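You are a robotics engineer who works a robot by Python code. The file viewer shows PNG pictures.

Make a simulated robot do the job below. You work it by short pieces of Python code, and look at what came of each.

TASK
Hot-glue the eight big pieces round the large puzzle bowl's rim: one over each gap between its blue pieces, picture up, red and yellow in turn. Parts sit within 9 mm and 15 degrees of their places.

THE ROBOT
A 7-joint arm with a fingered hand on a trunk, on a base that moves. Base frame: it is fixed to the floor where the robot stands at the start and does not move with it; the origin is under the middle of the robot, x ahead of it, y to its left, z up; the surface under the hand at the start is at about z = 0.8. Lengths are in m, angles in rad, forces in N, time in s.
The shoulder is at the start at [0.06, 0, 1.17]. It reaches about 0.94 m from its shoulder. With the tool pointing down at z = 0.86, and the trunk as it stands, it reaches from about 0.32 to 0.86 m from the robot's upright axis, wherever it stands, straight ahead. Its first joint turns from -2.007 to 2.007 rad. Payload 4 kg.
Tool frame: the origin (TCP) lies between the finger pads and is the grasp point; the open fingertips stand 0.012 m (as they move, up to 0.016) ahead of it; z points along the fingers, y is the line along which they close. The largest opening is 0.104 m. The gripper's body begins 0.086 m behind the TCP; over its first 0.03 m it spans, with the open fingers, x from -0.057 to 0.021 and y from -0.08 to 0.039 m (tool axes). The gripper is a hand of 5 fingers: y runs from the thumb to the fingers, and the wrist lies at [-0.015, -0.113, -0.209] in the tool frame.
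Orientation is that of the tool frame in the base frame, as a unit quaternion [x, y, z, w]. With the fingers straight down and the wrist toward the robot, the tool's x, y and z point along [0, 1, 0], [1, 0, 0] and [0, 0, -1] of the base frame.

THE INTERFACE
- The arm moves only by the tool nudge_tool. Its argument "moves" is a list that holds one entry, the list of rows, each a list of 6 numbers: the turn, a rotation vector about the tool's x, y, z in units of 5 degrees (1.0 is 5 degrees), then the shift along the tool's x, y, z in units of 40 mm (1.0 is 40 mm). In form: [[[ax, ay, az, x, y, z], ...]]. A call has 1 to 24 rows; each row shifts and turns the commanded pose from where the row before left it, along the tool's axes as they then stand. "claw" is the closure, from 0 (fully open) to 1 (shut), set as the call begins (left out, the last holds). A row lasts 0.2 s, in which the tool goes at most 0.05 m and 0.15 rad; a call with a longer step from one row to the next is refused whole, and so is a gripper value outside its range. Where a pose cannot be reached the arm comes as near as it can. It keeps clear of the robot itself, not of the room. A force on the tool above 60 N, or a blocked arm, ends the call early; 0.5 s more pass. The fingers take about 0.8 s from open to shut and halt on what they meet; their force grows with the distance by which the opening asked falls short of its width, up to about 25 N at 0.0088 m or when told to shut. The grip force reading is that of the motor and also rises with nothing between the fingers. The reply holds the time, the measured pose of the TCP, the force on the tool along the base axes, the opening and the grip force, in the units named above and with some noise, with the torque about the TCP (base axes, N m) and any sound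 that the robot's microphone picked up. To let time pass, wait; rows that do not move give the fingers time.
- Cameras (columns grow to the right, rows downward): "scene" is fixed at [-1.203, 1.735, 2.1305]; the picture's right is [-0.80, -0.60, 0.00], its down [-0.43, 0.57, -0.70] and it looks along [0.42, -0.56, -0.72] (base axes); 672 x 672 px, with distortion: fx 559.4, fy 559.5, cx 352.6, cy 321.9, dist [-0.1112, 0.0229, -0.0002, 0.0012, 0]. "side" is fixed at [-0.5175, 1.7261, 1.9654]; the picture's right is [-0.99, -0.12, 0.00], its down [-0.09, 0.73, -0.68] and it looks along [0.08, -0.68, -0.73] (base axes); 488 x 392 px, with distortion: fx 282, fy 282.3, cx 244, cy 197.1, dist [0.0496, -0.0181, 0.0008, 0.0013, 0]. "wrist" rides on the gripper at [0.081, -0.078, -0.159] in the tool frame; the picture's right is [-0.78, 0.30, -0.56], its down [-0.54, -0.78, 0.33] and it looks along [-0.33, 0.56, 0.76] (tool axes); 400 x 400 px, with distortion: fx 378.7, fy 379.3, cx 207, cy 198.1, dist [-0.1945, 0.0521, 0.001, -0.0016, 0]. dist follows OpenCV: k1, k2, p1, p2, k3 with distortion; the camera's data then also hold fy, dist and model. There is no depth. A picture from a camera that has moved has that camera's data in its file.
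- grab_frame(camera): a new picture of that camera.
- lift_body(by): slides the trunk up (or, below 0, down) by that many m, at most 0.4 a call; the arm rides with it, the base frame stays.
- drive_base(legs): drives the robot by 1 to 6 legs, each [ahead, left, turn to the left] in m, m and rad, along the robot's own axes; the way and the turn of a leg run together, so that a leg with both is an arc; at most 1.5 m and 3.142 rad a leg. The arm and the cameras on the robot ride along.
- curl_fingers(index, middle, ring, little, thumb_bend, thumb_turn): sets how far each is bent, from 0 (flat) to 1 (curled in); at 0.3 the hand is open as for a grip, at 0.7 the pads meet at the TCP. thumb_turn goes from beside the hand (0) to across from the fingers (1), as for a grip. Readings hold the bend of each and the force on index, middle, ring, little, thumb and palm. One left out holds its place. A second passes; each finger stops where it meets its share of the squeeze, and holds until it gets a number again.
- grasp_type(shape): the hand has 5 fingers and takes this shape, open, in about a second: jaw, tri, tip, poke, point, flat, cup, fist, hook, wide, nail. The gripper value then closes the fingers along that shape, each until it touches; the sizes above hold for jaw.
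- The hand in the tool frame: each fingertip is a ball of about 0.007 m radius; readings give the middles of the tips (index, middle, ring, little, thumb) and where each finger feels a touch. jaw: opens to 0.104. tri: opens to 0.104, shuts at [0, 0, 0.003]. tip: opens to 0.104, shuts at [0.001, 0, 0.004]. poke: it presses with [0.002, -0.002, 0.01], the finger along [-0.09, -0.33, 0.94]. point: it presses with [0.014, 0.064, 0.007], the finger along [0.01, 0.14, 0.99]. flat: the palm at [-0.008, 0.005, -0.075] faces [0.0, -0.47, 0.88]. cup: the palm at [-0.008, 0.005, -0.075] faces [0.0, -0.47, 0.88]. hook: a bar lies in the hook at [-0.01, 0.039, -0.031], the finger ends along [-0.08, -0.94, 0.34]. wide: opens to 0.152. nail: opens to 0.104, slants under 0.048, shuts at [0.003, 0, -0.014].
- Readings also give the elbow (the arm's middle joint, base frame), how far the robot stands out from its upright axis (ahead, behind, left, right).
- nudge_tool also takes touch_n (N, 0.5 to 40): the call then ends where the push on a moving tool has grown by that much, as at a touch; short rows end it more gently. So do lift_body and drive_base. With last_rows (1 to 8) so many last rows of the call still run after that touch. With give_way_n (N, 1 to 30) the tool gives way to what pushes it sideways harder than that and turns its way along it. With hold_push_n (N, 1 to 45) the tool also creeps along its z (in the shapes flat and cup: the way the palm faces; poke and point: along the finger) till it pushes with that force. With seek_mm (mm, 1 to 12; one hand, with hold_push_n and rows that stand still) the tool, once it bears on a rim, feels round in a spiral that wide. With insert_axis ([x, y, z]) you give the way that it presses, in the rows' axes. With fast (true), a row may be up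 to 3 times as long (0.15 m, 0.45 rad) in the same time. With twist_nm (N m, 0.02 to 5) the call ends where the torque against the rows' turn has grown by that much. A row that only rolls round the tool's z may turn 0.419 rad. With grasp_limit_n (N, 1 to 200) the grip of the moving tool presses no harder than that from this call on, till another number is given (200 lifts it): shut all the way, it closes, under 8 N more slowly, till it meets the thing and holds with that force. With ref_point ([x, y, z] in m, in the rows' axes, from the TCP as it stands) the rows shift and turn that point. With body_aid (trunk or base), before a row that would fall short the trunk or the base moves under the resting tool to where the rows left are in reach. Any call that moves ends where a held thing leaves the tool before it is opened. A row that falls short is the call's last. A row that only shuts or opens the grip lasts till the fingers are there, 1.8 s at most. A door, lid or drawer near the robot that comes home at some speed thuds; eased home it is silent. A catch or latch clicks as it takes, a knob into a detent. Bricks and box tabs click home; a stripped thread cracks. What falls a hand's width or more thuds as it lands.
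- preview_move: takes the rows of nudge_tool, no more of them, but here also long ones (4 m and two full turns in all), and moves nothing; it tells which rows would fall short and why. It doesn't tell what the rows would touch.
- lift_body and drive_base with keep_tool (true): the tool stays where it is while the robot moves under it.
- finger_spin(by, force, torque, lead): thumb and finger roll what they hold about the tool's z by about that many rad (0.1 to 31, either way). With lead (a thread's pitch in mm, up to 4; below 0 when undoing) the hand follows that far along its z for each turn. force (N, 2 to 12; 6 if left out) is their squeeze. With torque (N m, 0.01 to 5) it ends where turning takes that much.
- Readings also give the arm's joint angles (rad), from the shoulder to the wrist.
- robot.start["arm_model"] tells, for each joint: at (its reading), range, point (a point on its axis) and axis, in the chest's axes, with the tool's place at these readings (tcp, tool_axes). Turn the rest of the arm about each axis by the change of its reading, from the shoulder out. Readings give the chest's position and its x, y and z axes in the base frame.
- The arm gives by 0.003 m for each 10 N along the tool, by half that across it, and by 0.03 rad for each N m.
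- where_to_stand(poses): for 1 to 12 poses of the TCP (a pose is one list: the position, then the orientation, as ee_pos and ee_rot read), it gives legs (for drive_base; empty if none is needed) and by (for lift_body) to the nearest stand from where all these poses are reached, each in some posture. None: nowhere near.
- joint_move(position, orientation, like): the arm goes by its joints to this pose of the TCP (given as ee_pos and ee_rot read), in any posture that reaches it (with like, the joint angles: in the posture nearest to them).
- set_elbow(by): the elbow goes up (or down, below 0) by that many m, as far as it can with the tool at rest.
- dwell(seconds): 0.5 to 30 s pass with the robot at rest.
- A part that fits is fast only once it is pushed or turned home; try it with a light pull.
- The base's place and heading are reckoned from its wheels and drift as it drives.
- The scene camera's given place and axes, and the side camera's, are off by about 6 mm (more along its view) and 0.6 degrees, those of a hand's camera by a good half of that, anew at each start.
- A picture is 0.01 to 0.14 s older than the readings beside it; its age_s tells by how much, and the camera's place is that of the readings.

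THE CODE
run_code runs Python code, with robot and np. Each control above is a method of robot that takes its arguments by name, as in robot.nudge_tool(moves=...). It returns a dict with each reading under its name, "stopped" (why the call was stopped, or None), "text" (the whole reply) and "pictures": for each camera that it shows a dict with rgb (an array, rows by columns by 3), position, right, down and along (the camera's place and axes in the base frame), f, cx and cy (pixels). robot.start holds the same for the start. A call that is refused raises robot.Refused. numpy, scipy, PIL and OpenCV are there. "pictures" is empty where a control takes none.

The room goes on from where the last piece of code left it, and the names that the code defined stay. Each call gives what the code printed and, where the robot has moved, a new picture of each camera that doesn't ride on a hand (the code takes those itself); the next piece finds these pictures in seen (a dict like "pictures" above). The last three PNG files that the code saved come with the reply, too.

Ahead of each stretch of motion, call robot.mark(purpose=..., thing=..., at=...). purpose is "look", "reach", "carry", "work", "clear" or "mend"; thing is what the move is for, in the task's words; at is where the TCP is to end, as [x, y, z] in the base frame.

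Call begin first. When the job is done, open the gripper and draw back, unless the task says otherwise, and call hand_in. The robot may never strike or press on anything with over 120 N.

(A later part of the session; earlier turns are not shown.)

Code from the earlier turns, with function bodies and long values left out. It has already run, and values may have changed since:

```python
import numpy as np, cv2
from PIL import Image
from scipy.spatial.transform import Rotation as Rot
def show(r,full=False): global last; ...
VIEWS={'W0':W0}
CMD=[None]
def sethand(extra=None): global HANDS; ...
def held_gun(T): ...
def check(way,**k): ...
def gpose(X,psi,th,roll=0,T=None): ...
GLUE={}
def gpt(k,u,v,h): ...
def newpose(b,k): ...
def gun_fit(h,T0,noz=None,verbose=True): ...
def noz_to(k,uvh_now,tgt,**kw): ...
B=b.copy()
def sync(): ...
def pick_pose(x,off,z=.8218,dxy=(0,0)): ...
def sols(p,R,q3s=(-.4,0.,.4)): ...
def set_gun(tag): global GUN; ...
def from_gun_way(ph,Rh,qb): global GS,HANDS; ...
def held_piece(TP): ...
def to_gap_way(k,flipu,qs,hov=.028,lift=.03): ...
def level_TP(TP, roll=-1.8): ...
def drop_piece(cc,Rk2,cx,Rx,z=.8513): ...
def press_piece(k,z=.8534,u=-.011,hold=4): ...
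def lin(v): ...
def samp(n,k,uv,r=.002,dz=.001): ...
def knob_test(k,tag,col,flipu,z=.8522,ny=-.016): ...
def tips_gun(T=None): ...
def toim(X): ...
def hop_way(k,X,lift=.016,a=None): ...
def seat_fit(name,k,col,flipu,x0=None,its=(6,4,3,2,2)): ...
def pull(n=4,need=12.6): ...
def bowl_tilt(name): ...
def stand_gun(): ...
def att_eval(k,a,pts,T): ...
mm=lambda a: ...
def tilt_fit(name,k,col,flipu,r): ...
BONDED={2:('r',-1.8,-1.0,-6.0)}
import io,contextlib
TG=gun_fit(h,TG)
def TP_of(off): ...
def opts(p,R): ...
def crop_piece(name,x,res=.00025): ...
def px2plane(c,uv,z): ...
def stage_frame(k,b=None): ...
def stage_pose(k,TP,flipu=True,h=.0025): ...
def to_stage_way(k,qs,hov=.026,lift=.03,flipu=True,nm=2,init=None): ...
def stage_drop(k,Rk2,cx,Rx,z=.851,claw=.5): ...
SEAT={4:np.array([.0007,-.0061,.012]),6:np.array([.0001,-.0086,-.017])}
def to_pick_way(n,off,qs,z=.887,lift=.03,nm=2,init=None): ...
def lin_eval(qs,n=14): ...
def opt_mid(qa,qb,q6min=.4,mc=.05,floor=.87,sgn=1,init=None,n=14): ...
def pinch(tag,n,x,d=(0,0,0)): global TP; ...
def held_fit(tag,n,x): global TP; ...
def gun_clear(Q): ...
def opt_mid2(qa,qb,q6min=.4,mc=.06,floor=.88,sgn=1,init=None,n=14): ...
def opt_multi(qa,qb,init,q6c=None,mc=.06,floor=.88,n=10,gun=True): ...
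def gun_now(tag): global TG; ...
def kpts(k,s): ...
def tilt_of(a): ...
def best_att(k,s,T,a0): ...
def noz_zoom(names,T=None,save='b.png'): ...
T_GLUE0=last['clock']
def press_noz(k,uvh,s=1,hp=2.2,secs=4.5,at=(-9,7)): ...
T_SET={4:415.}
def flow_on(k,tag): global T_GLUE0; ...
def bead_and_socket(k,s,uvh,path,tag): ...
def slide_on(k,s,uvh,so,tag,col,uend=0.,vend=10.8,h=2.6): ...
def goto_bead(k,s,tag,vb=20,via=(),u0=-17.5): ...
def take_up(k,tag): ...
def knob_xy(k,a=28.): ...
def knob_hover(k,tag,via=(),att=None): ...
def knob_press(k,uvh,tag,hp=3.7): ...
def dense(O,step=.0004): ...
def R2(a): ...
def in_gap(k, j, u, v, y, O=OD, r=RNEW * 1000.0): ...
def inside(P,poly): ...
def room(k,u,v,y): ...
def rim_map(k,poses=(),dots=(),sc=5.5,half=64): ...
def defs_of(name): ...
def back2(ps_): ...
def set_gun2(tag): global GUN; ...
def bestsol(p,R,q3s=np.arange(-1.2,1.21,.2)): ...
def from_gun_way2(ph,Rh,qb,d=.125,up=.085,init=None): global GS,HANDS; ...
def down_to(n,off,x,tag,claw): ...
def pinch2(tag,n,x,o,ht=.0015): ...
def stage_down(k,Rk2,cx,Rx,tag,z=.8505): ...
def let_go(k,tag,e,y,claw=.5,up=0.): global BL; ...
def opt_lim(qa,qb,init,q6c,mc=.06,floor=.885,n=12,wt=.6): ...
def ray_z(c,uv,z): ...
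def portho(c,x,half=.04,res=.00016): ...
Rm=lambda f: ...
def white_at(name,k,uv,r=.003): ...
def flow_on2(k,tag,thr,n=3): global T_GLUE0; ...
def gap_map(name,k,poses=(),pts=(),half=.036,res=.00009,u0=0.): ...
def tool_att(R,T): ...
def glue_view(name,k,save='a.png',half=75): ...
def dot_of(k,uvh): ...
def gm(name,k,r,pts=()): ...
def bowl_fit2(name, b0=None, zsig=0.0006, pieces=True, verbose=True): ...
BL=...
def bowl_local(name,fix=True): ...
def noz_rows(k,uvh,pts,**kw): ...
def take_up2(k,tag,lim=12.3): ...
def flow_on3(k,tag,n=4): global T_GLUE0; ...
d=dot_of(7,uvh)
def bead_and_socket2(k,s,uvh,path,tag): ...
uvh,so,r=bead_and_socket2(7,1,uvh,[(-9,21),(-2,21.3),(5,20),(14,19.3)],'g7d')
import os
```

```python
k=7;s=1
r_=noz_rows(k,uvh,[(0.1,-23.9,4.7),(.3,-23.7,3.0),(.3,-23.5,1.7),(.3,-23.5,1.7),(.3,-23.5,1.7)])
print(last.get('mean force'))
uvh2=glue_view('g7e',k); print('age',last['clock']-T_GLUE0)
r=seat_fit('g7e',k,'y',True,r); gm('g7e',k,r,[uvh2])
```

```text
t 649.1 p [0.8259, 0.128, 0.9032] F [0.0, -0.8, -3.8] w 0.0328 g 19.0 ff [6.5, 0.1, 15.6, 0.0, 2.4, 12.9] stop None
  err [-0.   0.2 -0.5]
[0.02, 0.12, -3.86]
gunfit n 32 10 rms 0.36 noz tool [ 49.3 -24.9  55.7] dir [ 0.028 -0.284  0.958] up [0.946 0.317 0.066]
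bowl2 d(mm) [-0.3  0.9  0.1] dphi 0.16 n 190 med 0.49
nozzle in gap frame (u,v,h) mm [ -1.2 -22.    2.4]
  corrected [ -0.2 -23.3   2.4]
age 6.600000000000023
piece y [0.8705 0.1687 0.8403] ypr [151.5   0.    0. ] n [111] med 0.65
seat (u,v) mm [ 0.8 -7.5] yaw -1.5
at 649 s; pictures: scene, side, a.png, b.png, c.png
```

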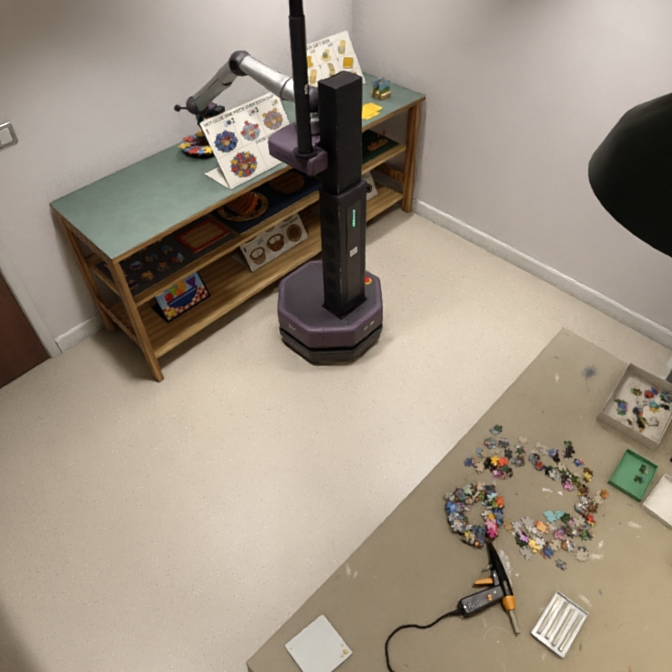

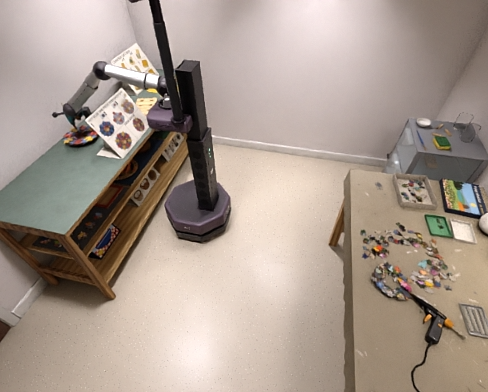

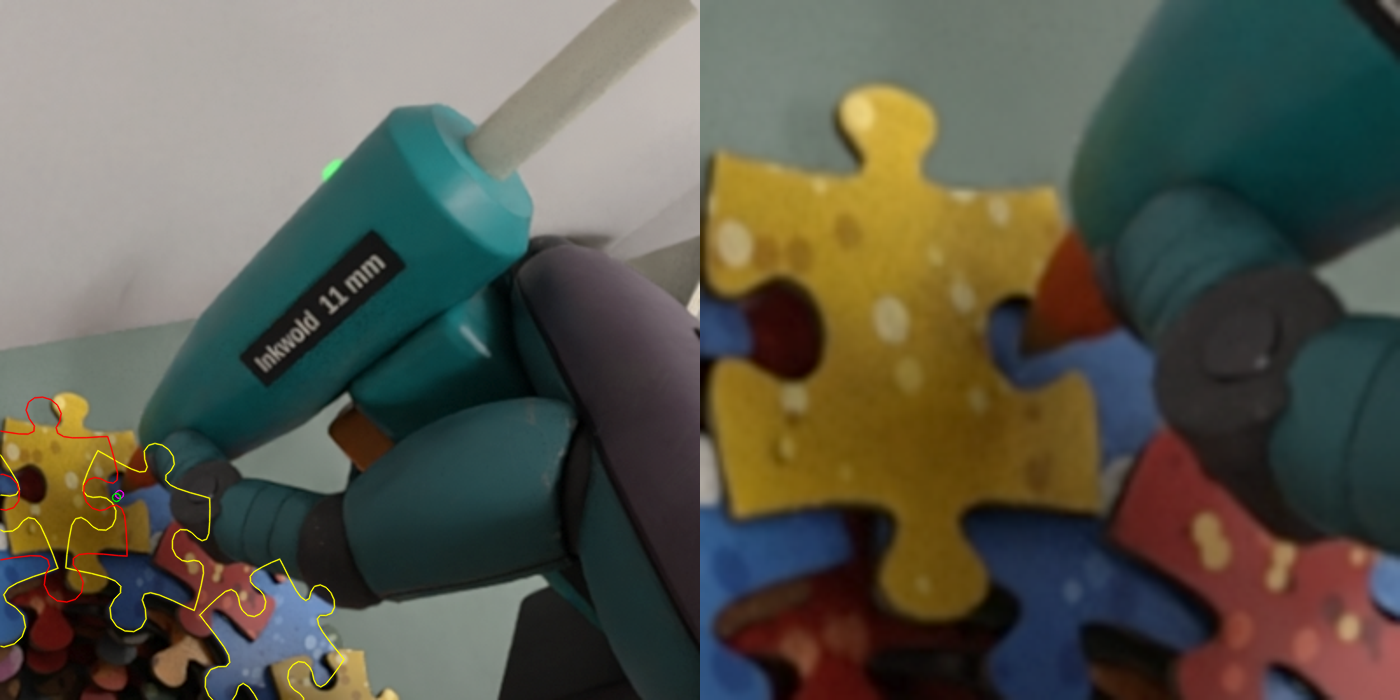

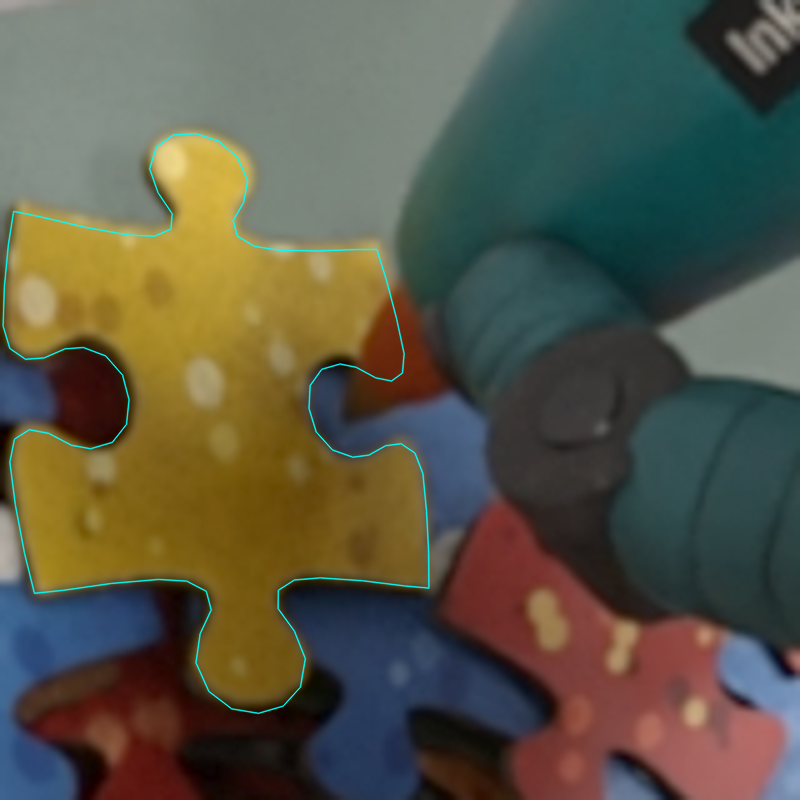

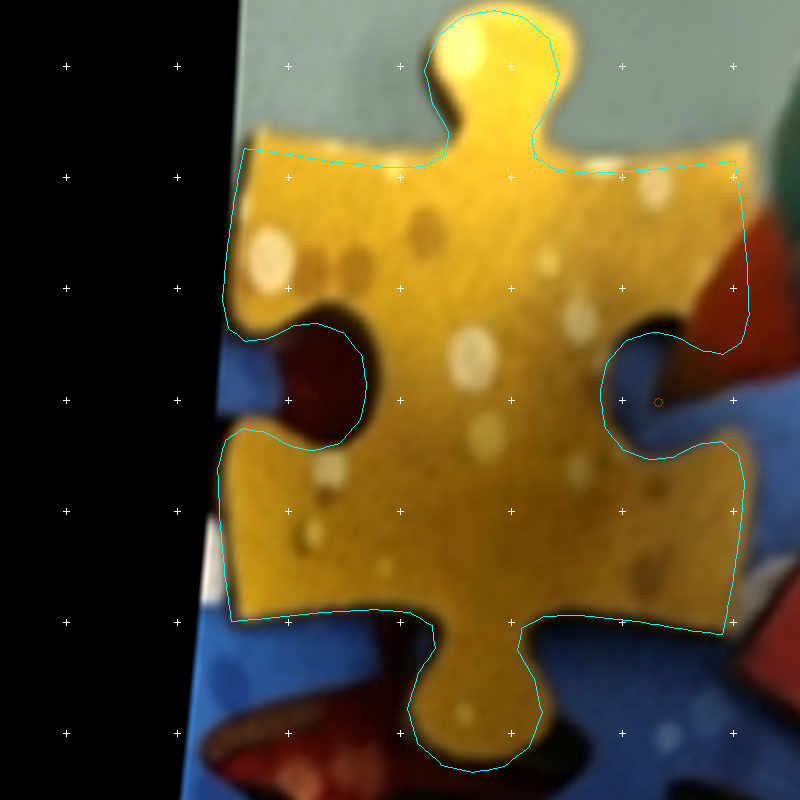

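```python
uvh=uvh2
r_=noz_rows(k,uvh,[(0.2,-22.6,1.4),(0.2,-22.6,1.4),(0.2,-22.6,1.4)])
print(last.get('mean force'))
uvh2=glue_view('g7f',k); print('age',last['clock']-T_GLUE0)
r=seat_fit('g7f',k,'y',True,r); gm('g7f',k,r,[uvh2])
```

```text
t 649.8 p [0.8261, 0.1271, 0.9039] F [0.2, 0.3, -3.8] w 0.0328 g 18.4 ff [6.4, 0.1, 15.6, 0.0, 2.4, 12.9] stop None
  err [-0.5 -1.1  1.2]
[0.58, -0.13, -3.6]
gunfit n 32 10 rms 0.35 noz tool [ 49.4 -25.1  55.7] dir [ 0.029 -0.286  0.958] up [0.946 0.317 0.066]
bowl2 d(mm) [ 0.2 -0.4  0.2] dphi 0.07 n 193 med 0.54
nozzle in gap frame (u,v,h) mm [ -1.  -21.1   1.7]
  corrected [  0.  -22.4   1.7]
age 7.2999999999999545
piece y [0.8711 0.1672 0.8405] ypr [151.8   0.    0. ] n [105] med 0.62
seat (u,v) mm [ 1.  -7.5] yaw -1.2
at 650 s; pictures: scene, side, a.png, b.png, c.png
```

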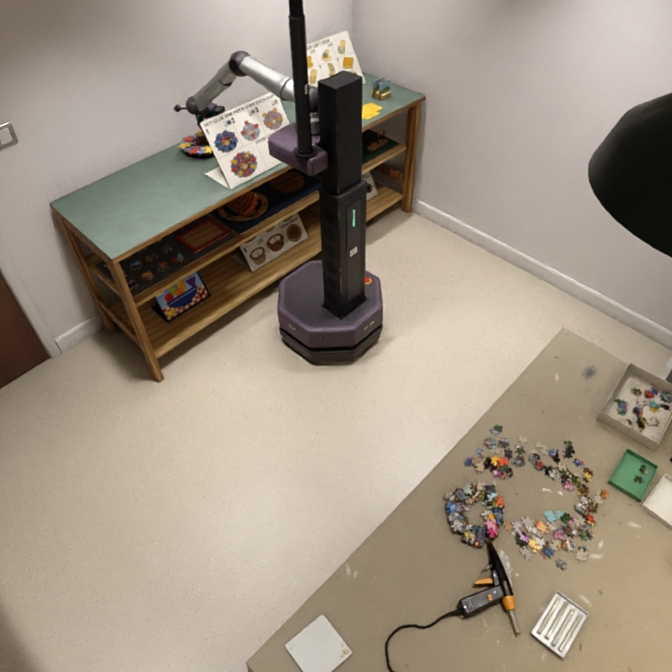

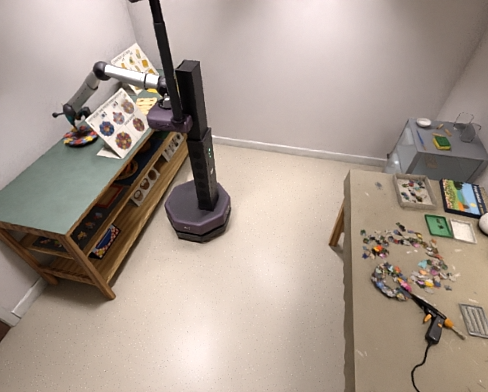

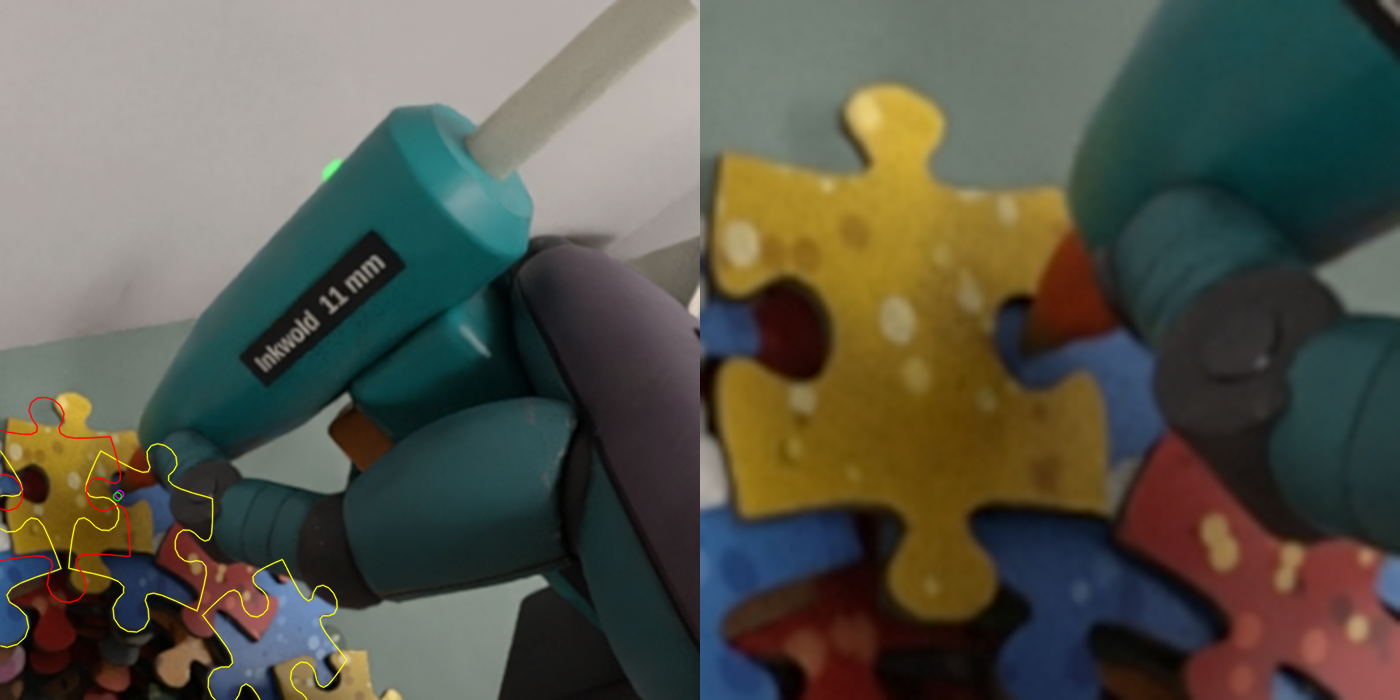

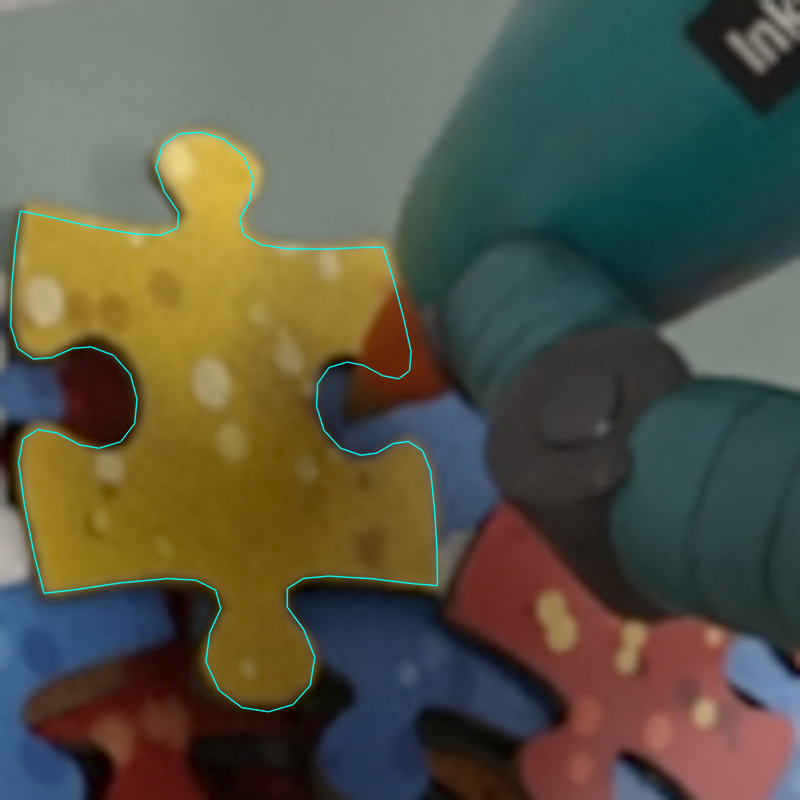

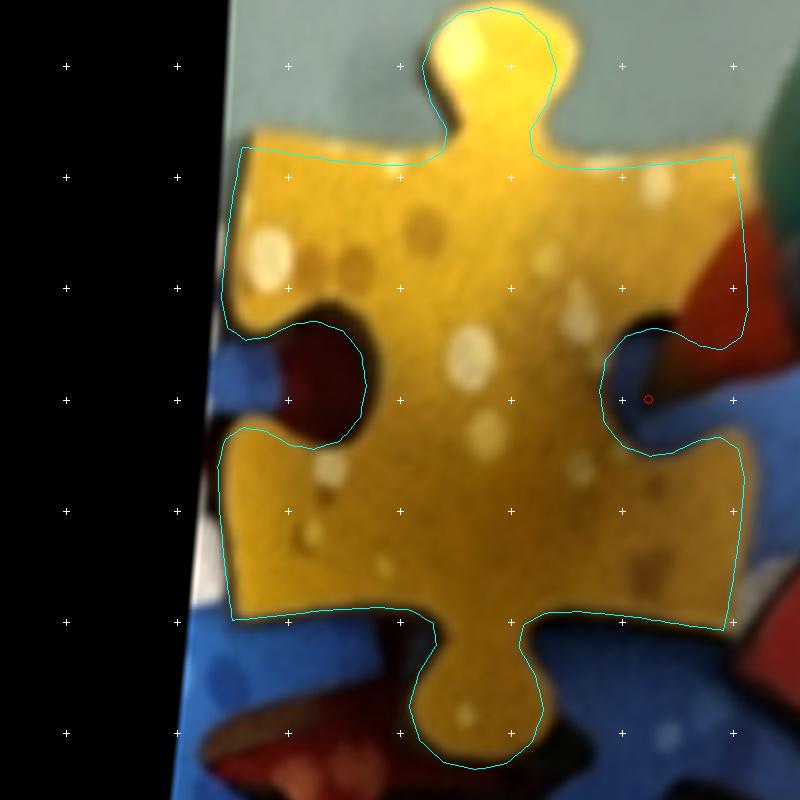

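```python
uvh=mm([.1,-22.5,1.55])
r_=noz_rows(k,uvh,[(0.3,-20,1.15),(.3,-16.5,1.1),(.2,-13.5,1.1),(.2,-11.7,1.15),(.2,-11.7,1.15)])
uvh=glue_view('g7g',k); print('age',last['clock']-T_GLUE0)
r=seat_fit('g7g',k,'y',True,[r[0],0,r[2]]); gm('g7g',k,r,[uvh])
```

```text
t 650.9 p [0.8313, 0.1357, 0.9037] F [-0.6, -0.9, -2.7] w 0.0328 g 18.8 ff [6.4, 0.0, 15.5, 0.0, 1.7, 13.9] stop None
  err [-0.3 -2.   1.4]
gunfit n 32 10 rms 0.37 noz tool [ 49.1 -24.5  55.9] dir [ 0.028 -0.28   0.959] up [0.944 0.324 0.067]
bowl2 d(mm) [ 0.3 -0.7  0.2] dphi 0.08 n 182 med 0.53
nozzle in gap frame (u,v,h) mm [  0.2 -11.8   2. ]
  corrected [  1.2 -13.1   2. ]
age 8.399999999999977
piece y [0.8752 0.1721 0.8405] ypr [155.8   0.    0. ] n [118] med 0.65
seat (u,v) mm [ 2.2 -1.1] yaw 2.7
at 651 s; pictures: scene, side, a.png, b.png, c.png
```

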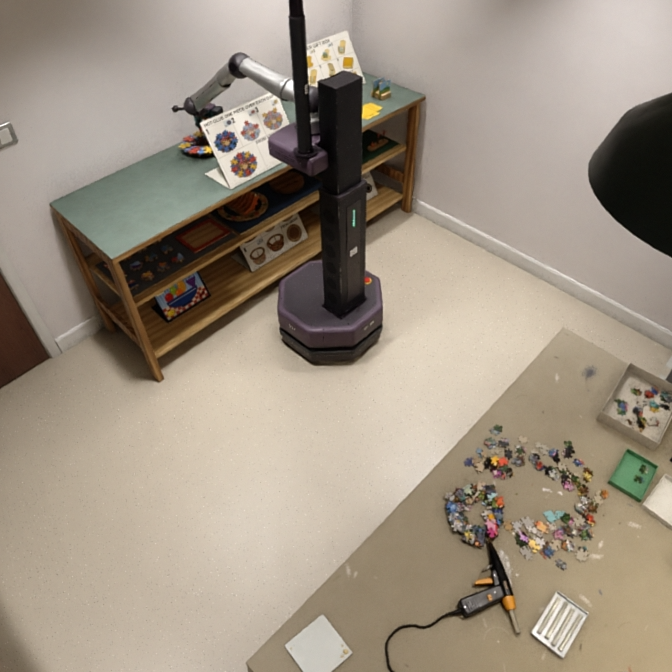

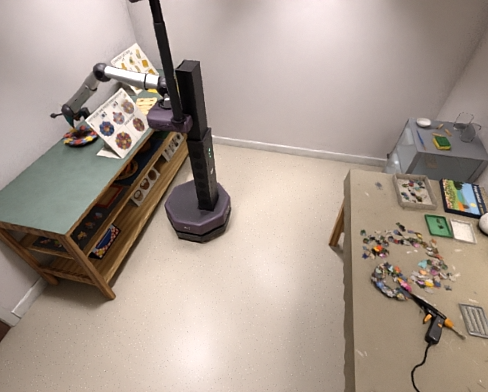

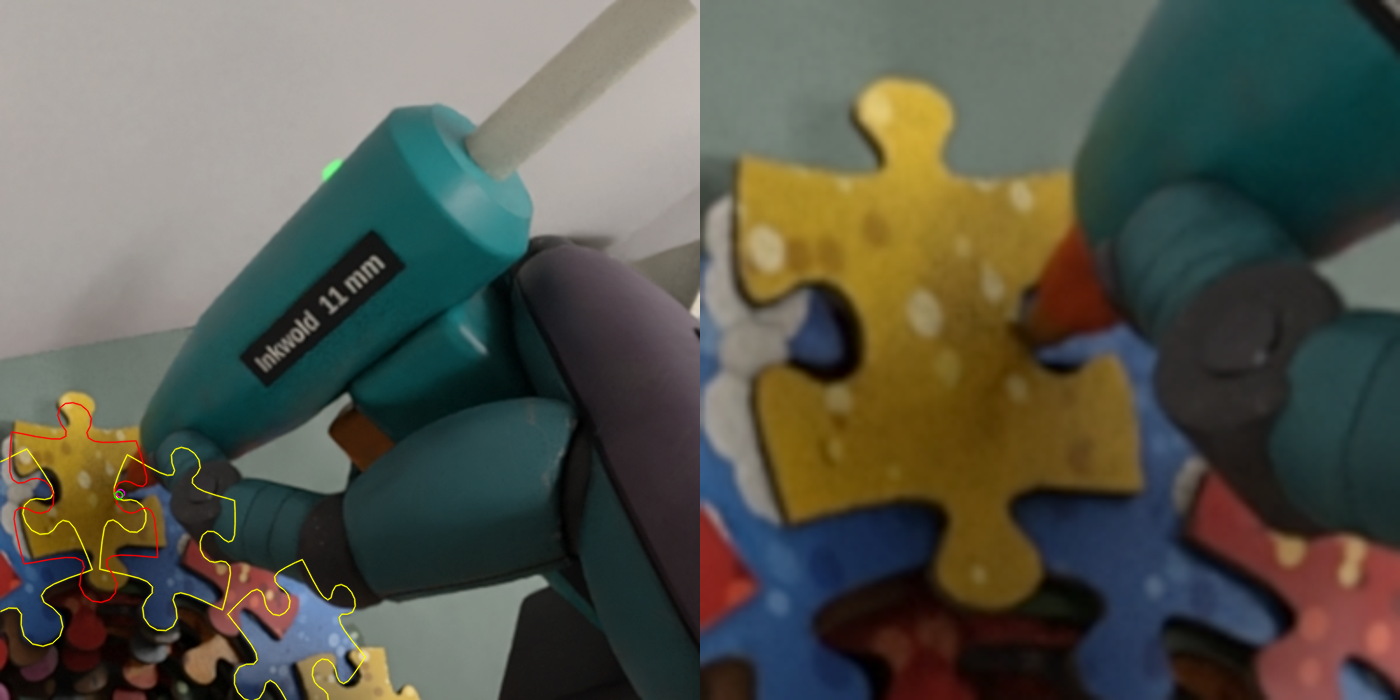

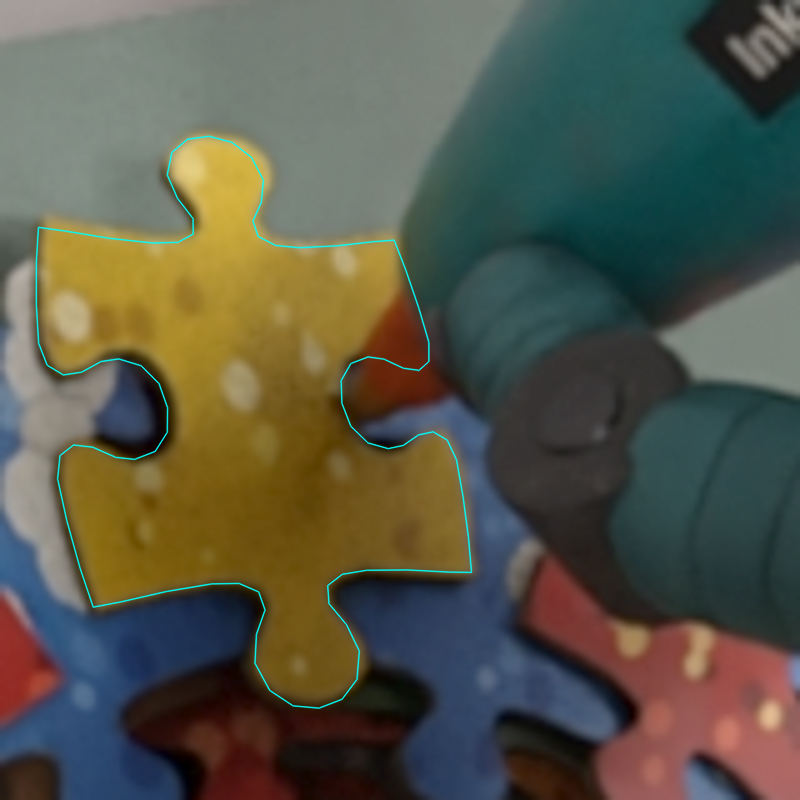

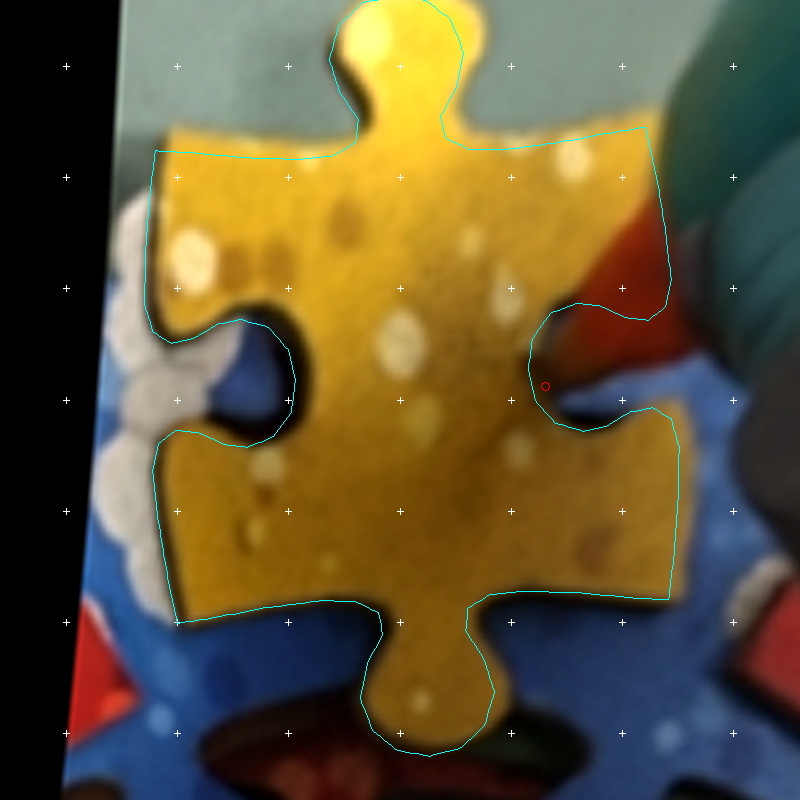

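```python
T_SET[7]=last['clock']
press_noz(7,uvh,s=1,hp=2.0,at=(-8,9))
print(last.get('mean force'))
uvh=glue_view('g7h',k); r=seat_fit('g7h',k,'y',True,r); gm('g7h',k,r,[uvh])
```

```text
t 652.8 p [0.8329, 0.1622, 0.9055] F [-1.0, -1.6, 1.7] w 0.0328 g 19.4 ff [6.0, 0.0, 15.3, 0.0, 1.9, 16.0] stop None
  err [-0.0006  0.0006  0.0032] [-0.0059 -0.0025 -0.0013] q [-0.201, 1.384, 0.216, 0.841, 1.707, -1.073, -1.166]
   ['touch: [[0.0128, 0.0226, -0.0732], -, [-0.0252, -0.0163, -0.0487], -, [0.0477, -0.0197, -0.0085]]']
  t 652.8 bend [0.83, 0.81, 0.92, 0.88, 0.49, 0.7] ff [6.0, 0.0, 15.3, 0.0, 1.9, 16.0] F [-1.0, -0.83, 0.92] tq [0.07, -0.31, -0.02] 
   tips [[0.0034, -0.0146, -0.0211], [-0.0085, -0.015, -0.0161], [-0.024, -0.0173, -0.048], [-0.0338, -0.0154, -0.0456], [0.0494, -0.0261, -0.0087]] 
   touch: [[0.0128, 0.0226, -0.0732], -, [-0.0252, -0.0163, -0.0487], -, [0.0477, -0.0197, -0.0085]]
t 657.4 p [0.833, 0.1624, 0.9053] F [-1.9, -0.6, 3.7] w 0.0328 g 19.6 ff [6.0, 0.1, 15.3, 0.1, 1.8, 16.5] stop None
  t 657.4 bend [0.83, 0.81, 0.92, 0.88, 0.49, 0.7] ff [6.0, 0.1, 15.3, 0.1, 1.8, 16.5] F [-1.12, -1.17, 2.53] tq [0.06, -0.38, 0.04] 
   tips [[0.0034, -0.0146, -0.0211], [-0.0085, -0.015, -0.0161], [-0.024, -0.0173, -0.048], [-0.0338, -0.0154, -0.0456], [0.0494, -0.0261, -0.0087]] 
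   touch: [[0.0121, 0.022, -0.0728], -, [-0.0248, -0.016, -0.0482], -, [0.0482, -0.0196, -0.0077]]
[-1.12, -1.17, 2.53]
gunfit n 32 9 rms 0.35 noz tool [ 49.6 -24.3  55.4] dir [ 0.032 -0.28   0.96 ] up [0.944 0.323 0.062]
bowl2 d(mm) [ 0.2 -0.4  0.4] dphi 1.17 n 282 med 0.50
nozzle in gap frame (u,v,h) mm [-9.6 11.4  4.1]
  corrected [-8.6 10.1  4.1]
piece y [0.8756 0.1743 0.8406] ypr [156.9   0.    0. ] n [75] med 0.39
seat (u,v) mm [ 1.7 -0.7] yaw 2.8
at 657 s; pictures: scene, side, a.png, b.png, c.png
```

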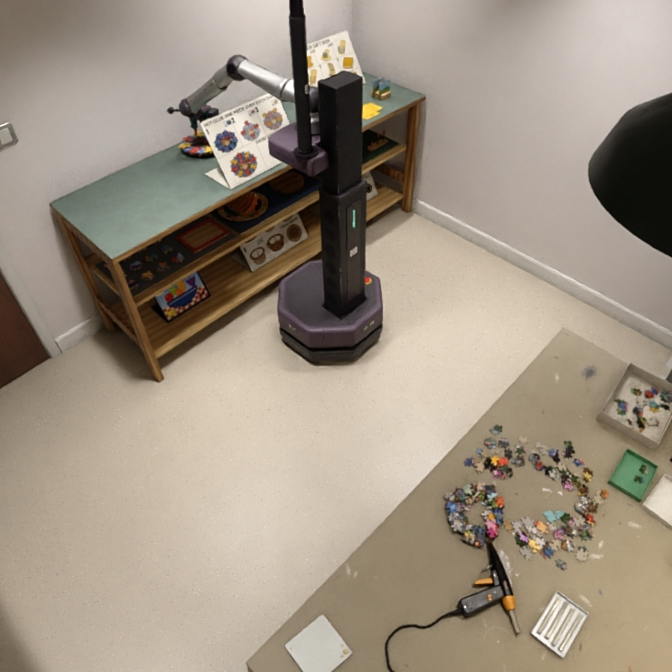

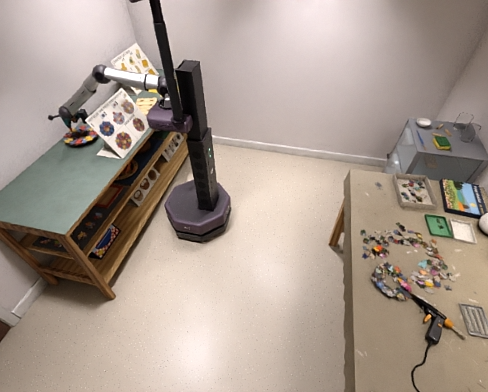

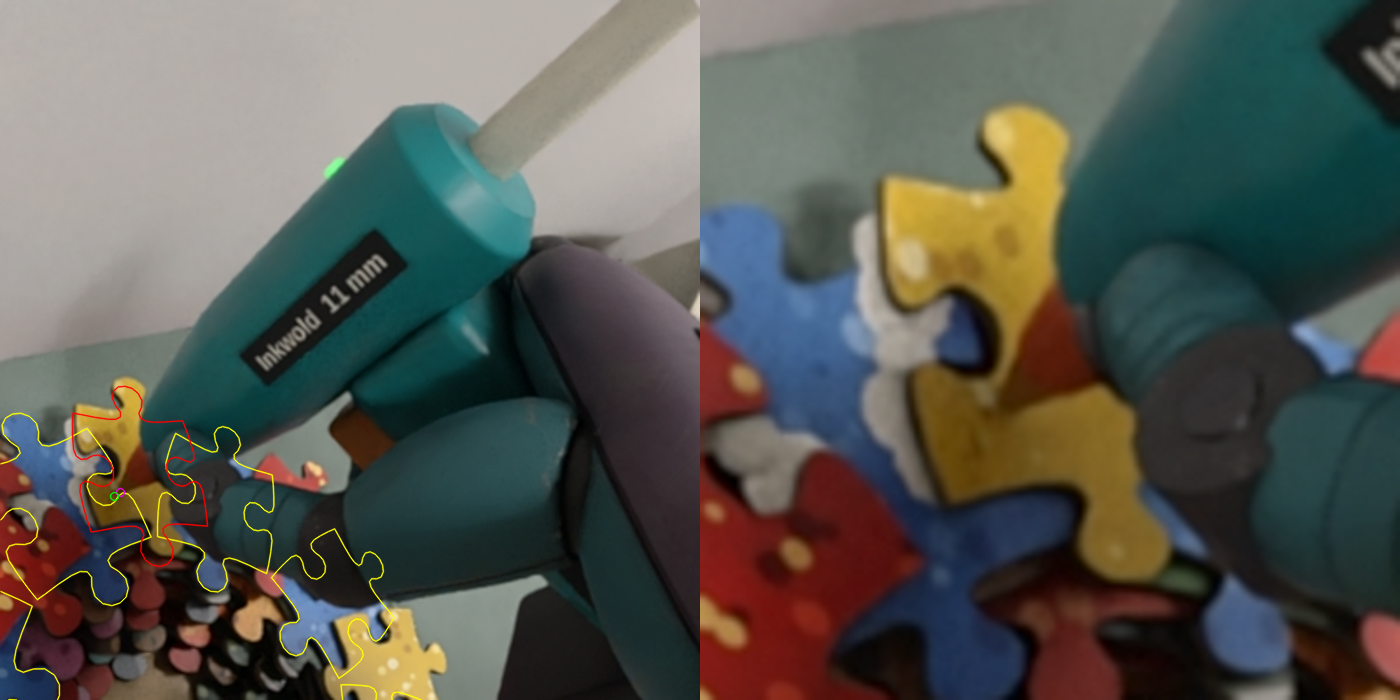

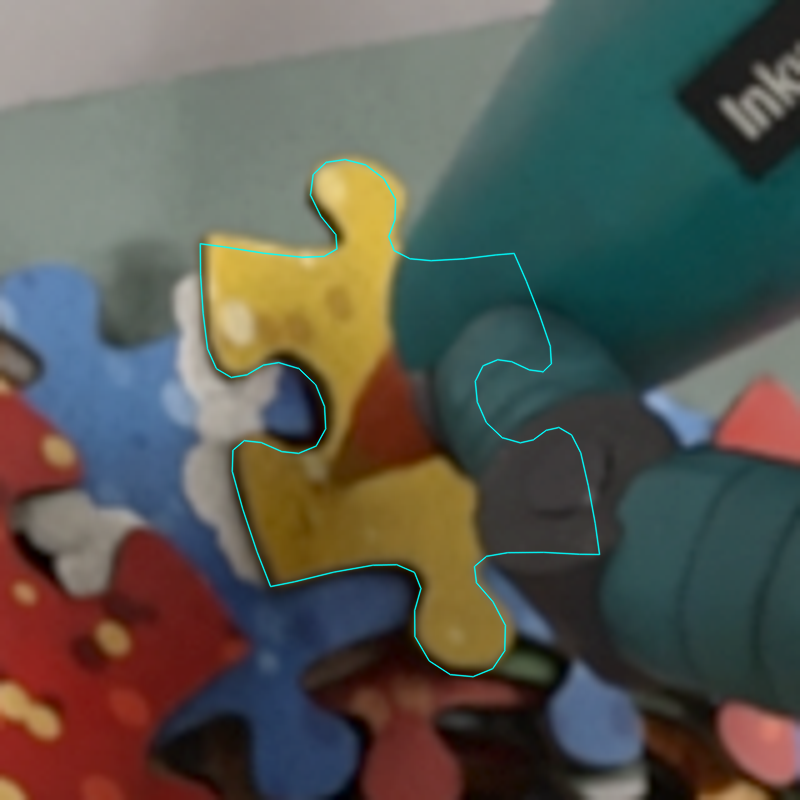

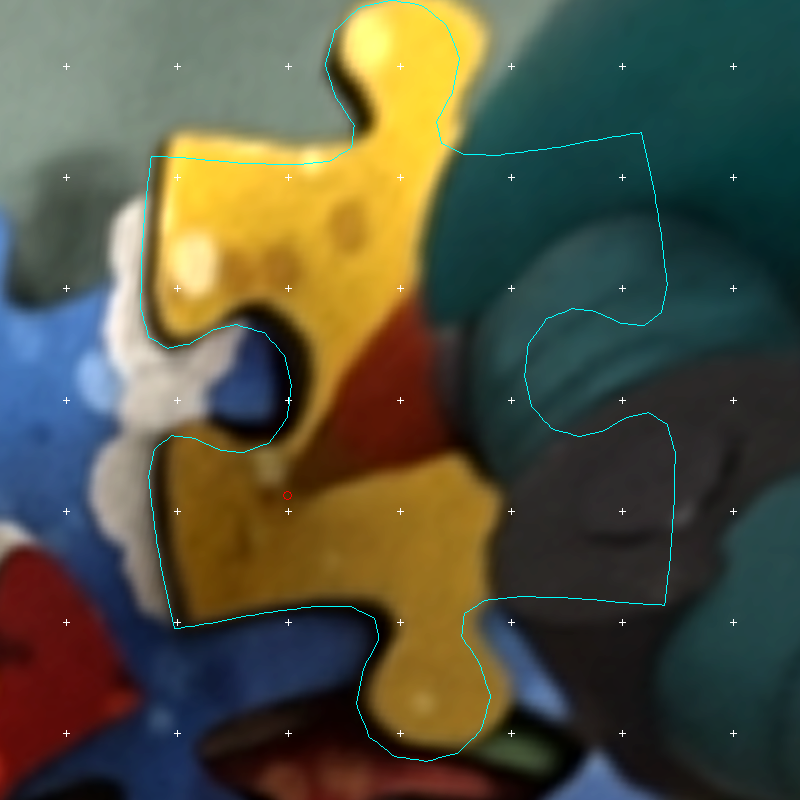

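```python
BONDED[7]=('y',1.8,-.8,2.8); B[:]=BL; B[2]=.8379
print(GLUE,SEAT,BONDED,T_SET)
TGP=gun_fit(VIEWS['g7c'],TG); print(TGP)
```

```text
{0: array([19.9286, 89.5245, -0.1737]), 1: array([12.2232, 92.4176,  3.0358]), 2: array([18., 94., 12.]), 3: array([-5.3455, 97.4887,  1.3738]), 4: array([-9.1554, 94.1963,  2.6069]), 5: array([-18.,  92.,   2.]), 6: array([14.9658, 90.0004, -0.0007]), 7: array([14.9851, 90.0003, -0.0002])} {4: array([ 0.0007, -0.0061,  0.012 ]), 6: array([-0.    , -0.0083, -0.0334]), 0: array([-0.0029,  0.0072, -0.076 ]), 3: array([0.0013, 0.005 , 0.    ]), 7: array([ 0.0007, -0.0071, -0.0262]), 5: array([ 0.001 ,  0.0086, -0.0593]), 1: array([ 0.0008, -0.0079, -0.005 ])} {2: ('r', -1.8, -1.0, -6.0), 4: ('r', 1.5, 1.0, 2.2), 6: ('r', 1.5, 0.3, 1.4), 0: ('r', -4.1, -4.1, -5.1), 3: ('y', 0.5, 2.0, 0.6), 5: ('y', 0.3, -1.8, -3.0), 7: ('y', 1.8, -0.8, 2.8)} {4: 415.0, 6: 433.7, 0: 452.0, 3: 604.0, 5: 628.5, 7: 650.9}
gunfit n 32 11 rms 0.45 noz tool [ 50.8 -28.   53.8] dir [ 0.042 -0.305  0.951] up [0.947 0.315 0.059]
(array([-0.0822, -0.0361, -0.0614]), array([[ 0.0422,  0.3172,  0.9474],
       [-0.3054, -0.8988,  0.3145],
       [ 0.9513, -0.3026,  0.0589]]))
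at 657 s; pictures: none, as the robot has not moved
```

```python
k=1;s=1
sethand(held_gun(TG)); GLUE[1]=best_att(1,1,TGP,GLUE[1]+[0,.3,.3])
print('room at v=0',room(1,.8,0,0),'v=-1.5',room(1,.8,-1.5,0))
sync(); p,R=CMD[0]
via=[gpose(gpt(0,-10e-3,5e-3,.024),*((GLUE[7]+GLUE[1])/2),TGP)]
pe,Re=gpose(gpt(1,-.019,.0205,.009),*GLUE[1],TGP)
_=check([(p+[0,0,.014],R)]+via+[(pe+[0,0,.006],Re),(pe,Re)],v=.03,blend=.01)
print(pe)
```

```text
1 1 [ 2.9 91.6  3.4] tilt 3.7 err 0.0001 card 0.040 wall 0.072 q4 0.57 q6 -1.23
room at v=0 [9.8162 8.3966] v=-1.5 [8.6741 9.6849]
7 rows; ikerr 0.0001 clear card/wall/table/bowl [0.0413 0.0549 0.0452 0.0053] q [-0.31  1.33  0.3   0.91  1.85 -1.29 -1.04] maxdq [0.03 0.03 0.03 0.07 0.04 0.06 0.07] q2max 1.39
[0.7693 0.2499 0.9084]
at 657 s; pictures: none, as the robot has not moved
```

```python
uvh=goto_bead(1,1,'g1a',vb=20.5,u0=-19,via=via)
r=seat_fit('g1a',1,'y',True,SEAT[1]); gm('g1a',1,r,[uvh])
```

```text
7 rows; ikerr 0.0001 clear card/wall/table/bowl [0.0413 0.0549 0.0452 0.0053] q [-0.31  1.33  0.3   0.91  1.85 -1.29 -1.04] maxdq [0.03 0.03 0.03 0.07 0.04 0.06 0.07] q2max 1.39
t 659.3 p [0.7696, 0.2491, 0.9071] F [-0.5, 0.6, -3.2] w 0.0328 g 19.5 ff [6.5, 0.0, 15.9, 0.0, 2.4, 13.4] stop None
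  err [ 0.0003 -0.0008 -0.0013] [0.0007 0.0088 0.0004] q [-0.298, 1.333, 0.318, 0.922, 1.836, -1.299, -1.038]
   ['touch: [[0.0121, 0.0213, -0.0734], -, [-0.0253, -0.0156, -0.0483], -, [0.0487, -0.0197, -0.0082]]']
gunfit n 32 11 rms 0.50 noz tool [ 49.5 -24.6  55.4] dir [ 0.03  -0.279  0.96 ] up [0.943 0.326 0.065]
bowl2 d(mm) [0.2 1.  0.6] dphi -0.10 n 564 med 0.55
nozzle in gap frame (u,v,h) mm [-23.5  18.2   5.8]
  corrected [-24.8  17.6   5.8]
tau -16.2 pitch 1.7 tips in gun [[35.2, -3.4, 90.1], [39.7, -8.4, 79.1], [9.3, -2.7, 61.7], [10.8, -8.4, 53.2], [51.6, 18.8, 130.6]]
piece y [0.843  0.2862 0.8409] ypr [-116.   -0.    0.] n [80] med 0.39
seat (u,v) mm [ 0.2 -8.1] yaw 0.0
at 659 s; pictures: scene, side, a.png, b.png, c.png
```

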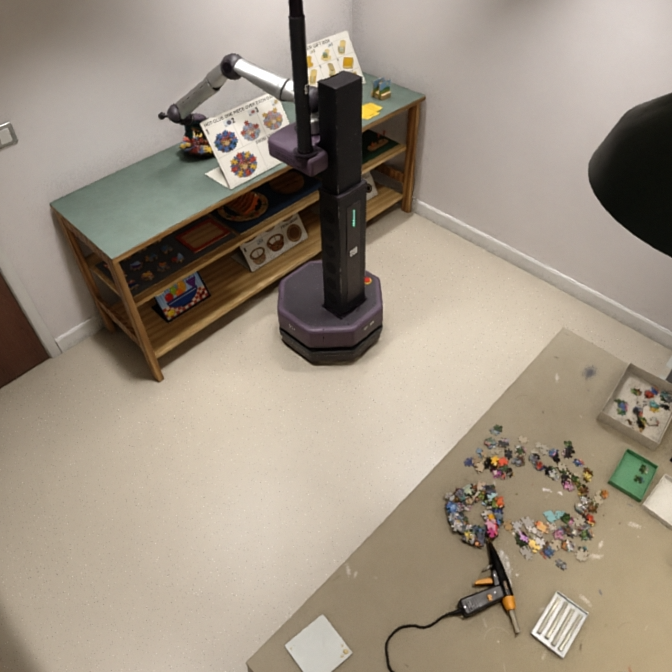

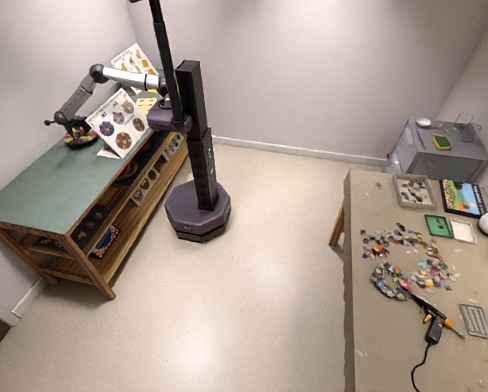

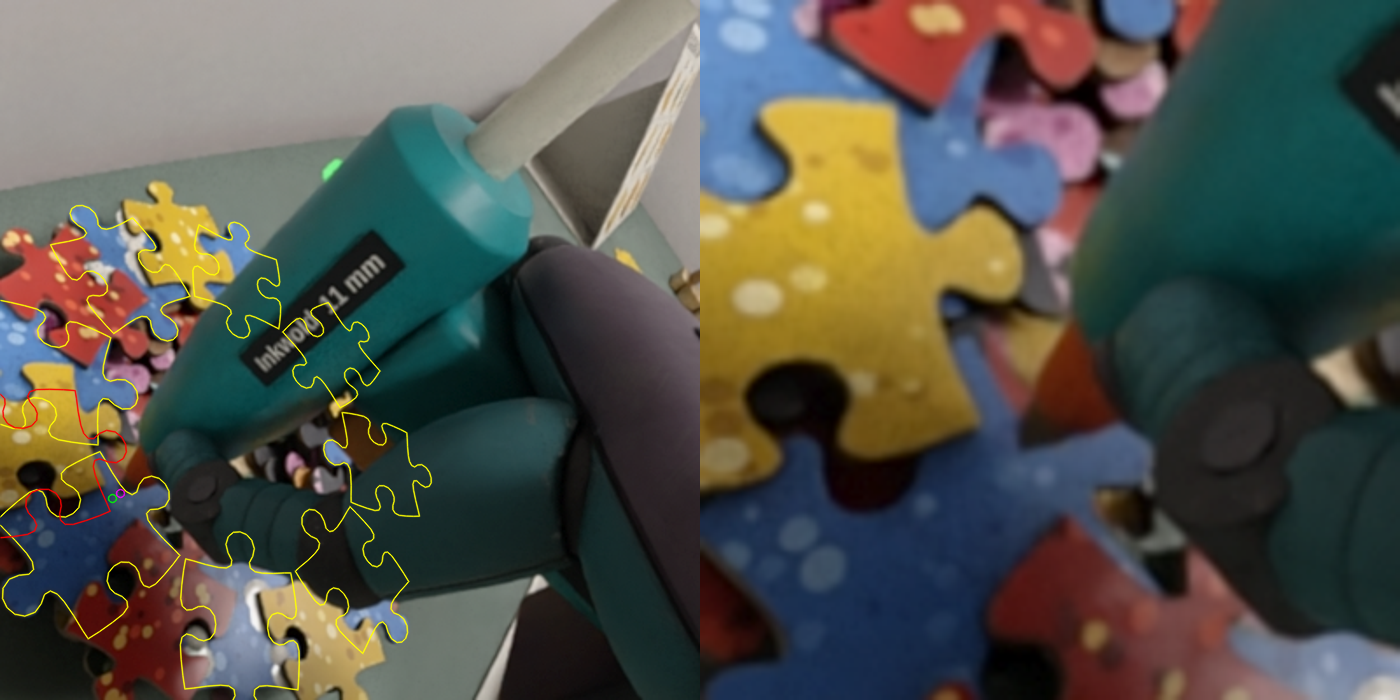

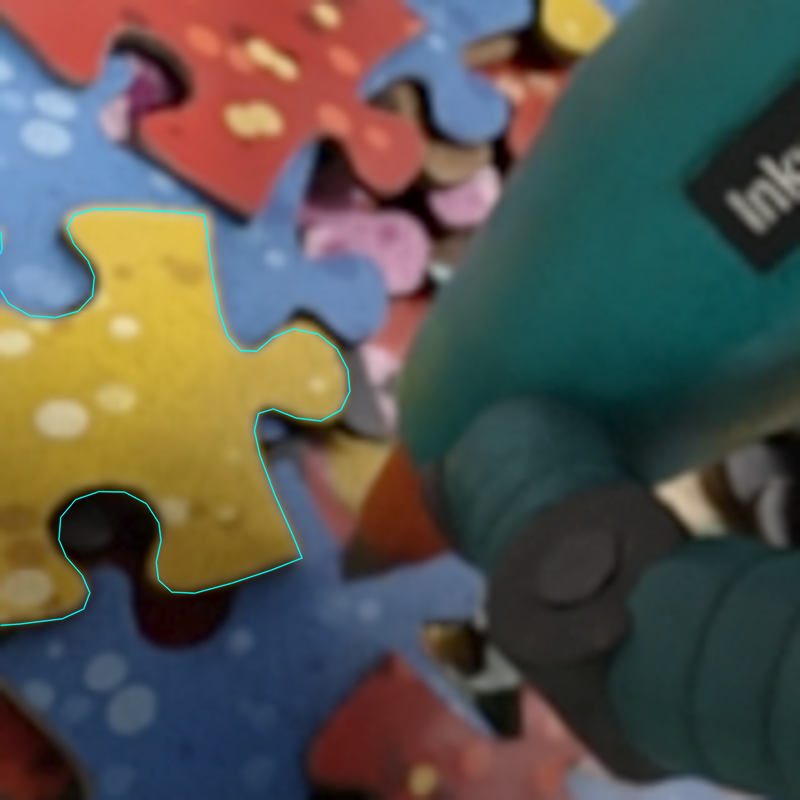

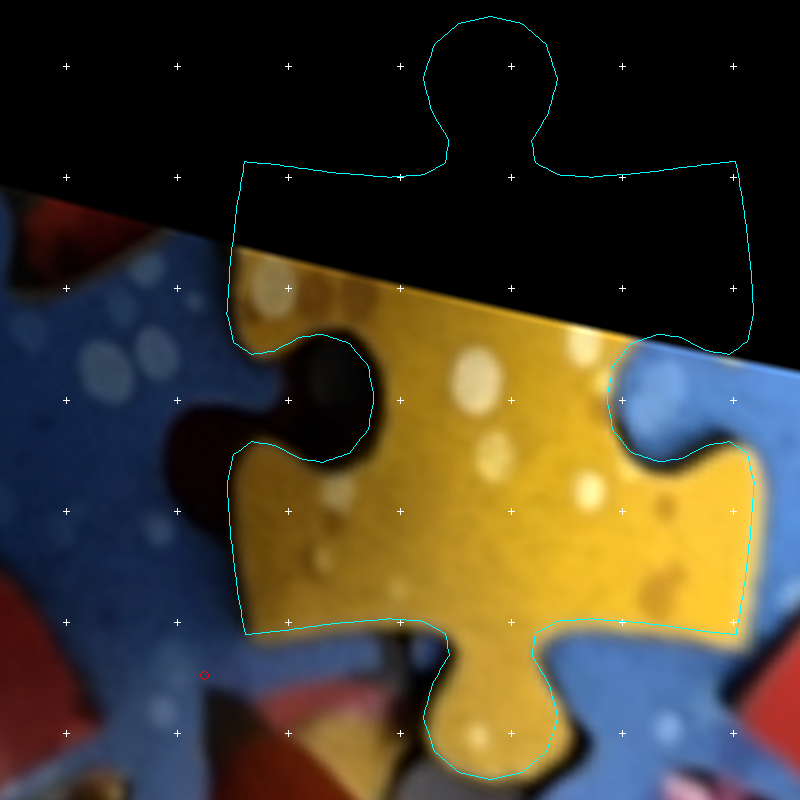

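```python
SEAT[1]=np.array([.0005,-.008,-.002])
uvh=take_up2(1,'g1b')
```

```text
t 660.8 p [0.77, 0.249, 0.9068] F [0.4, 0.4, -4.1] w 0.0336 g 19.1 ff [6.1, 6.9, 10.0, 0.0, 2.4, 13.4] stop None
  t 660.8 bend [0.84, 0.86, 0.91, 0.88, 0.48, 0.7] ff [6.1, 6.9, 10.0, 0.0, 2.4, 13.4] F [0.19, -0.17, -3.61] tq [-0.05, -0.13, 0.0] 
   tips [[0.0045, -0.0155, -0.0242], [-0.009, -0.0198, -0.0268], [-0.0235, -0.0143, -0.0469], [-0.0338, -0.0155, -0.0438], [0.0483, -0.0247, -0.0083]] 
   touch: [[0.0119, 0.0218, -0.0728], [-0.0085, -0.0168, -0.0302], [-0.0253, -0.015, -0.0479], -, [0.048, -0.0192, -0.0083]]
gunfit n 32 10 rms 0.44 noz tool [ 50.3 -23.3  55.7] dir [ 0.034 -0.271  0.962] up [0.945 0.322 0.057]
bowl2 d(mm) [0.4 0.9 0.7] dphi -0.06 n 574 med 0.56
nozzle in gap frame (u,v,h) mm [-23.7  16.1   5.7]
  corrected [-25.1  15.5   5.7]
tau -15.8 pitch 1.9 tips in gun [[32.3, -0.6, 90.0], [30.5, -0.4, 75.7], [9.2, -4.7, 62.7], [12.2, -7.8, 52.7], [51.6, 17.7, 129.4]]
dot at [-25.1  15.6   0. ] white 0.04
at 661 s; pictures: scene, side, a.png, c.png
```

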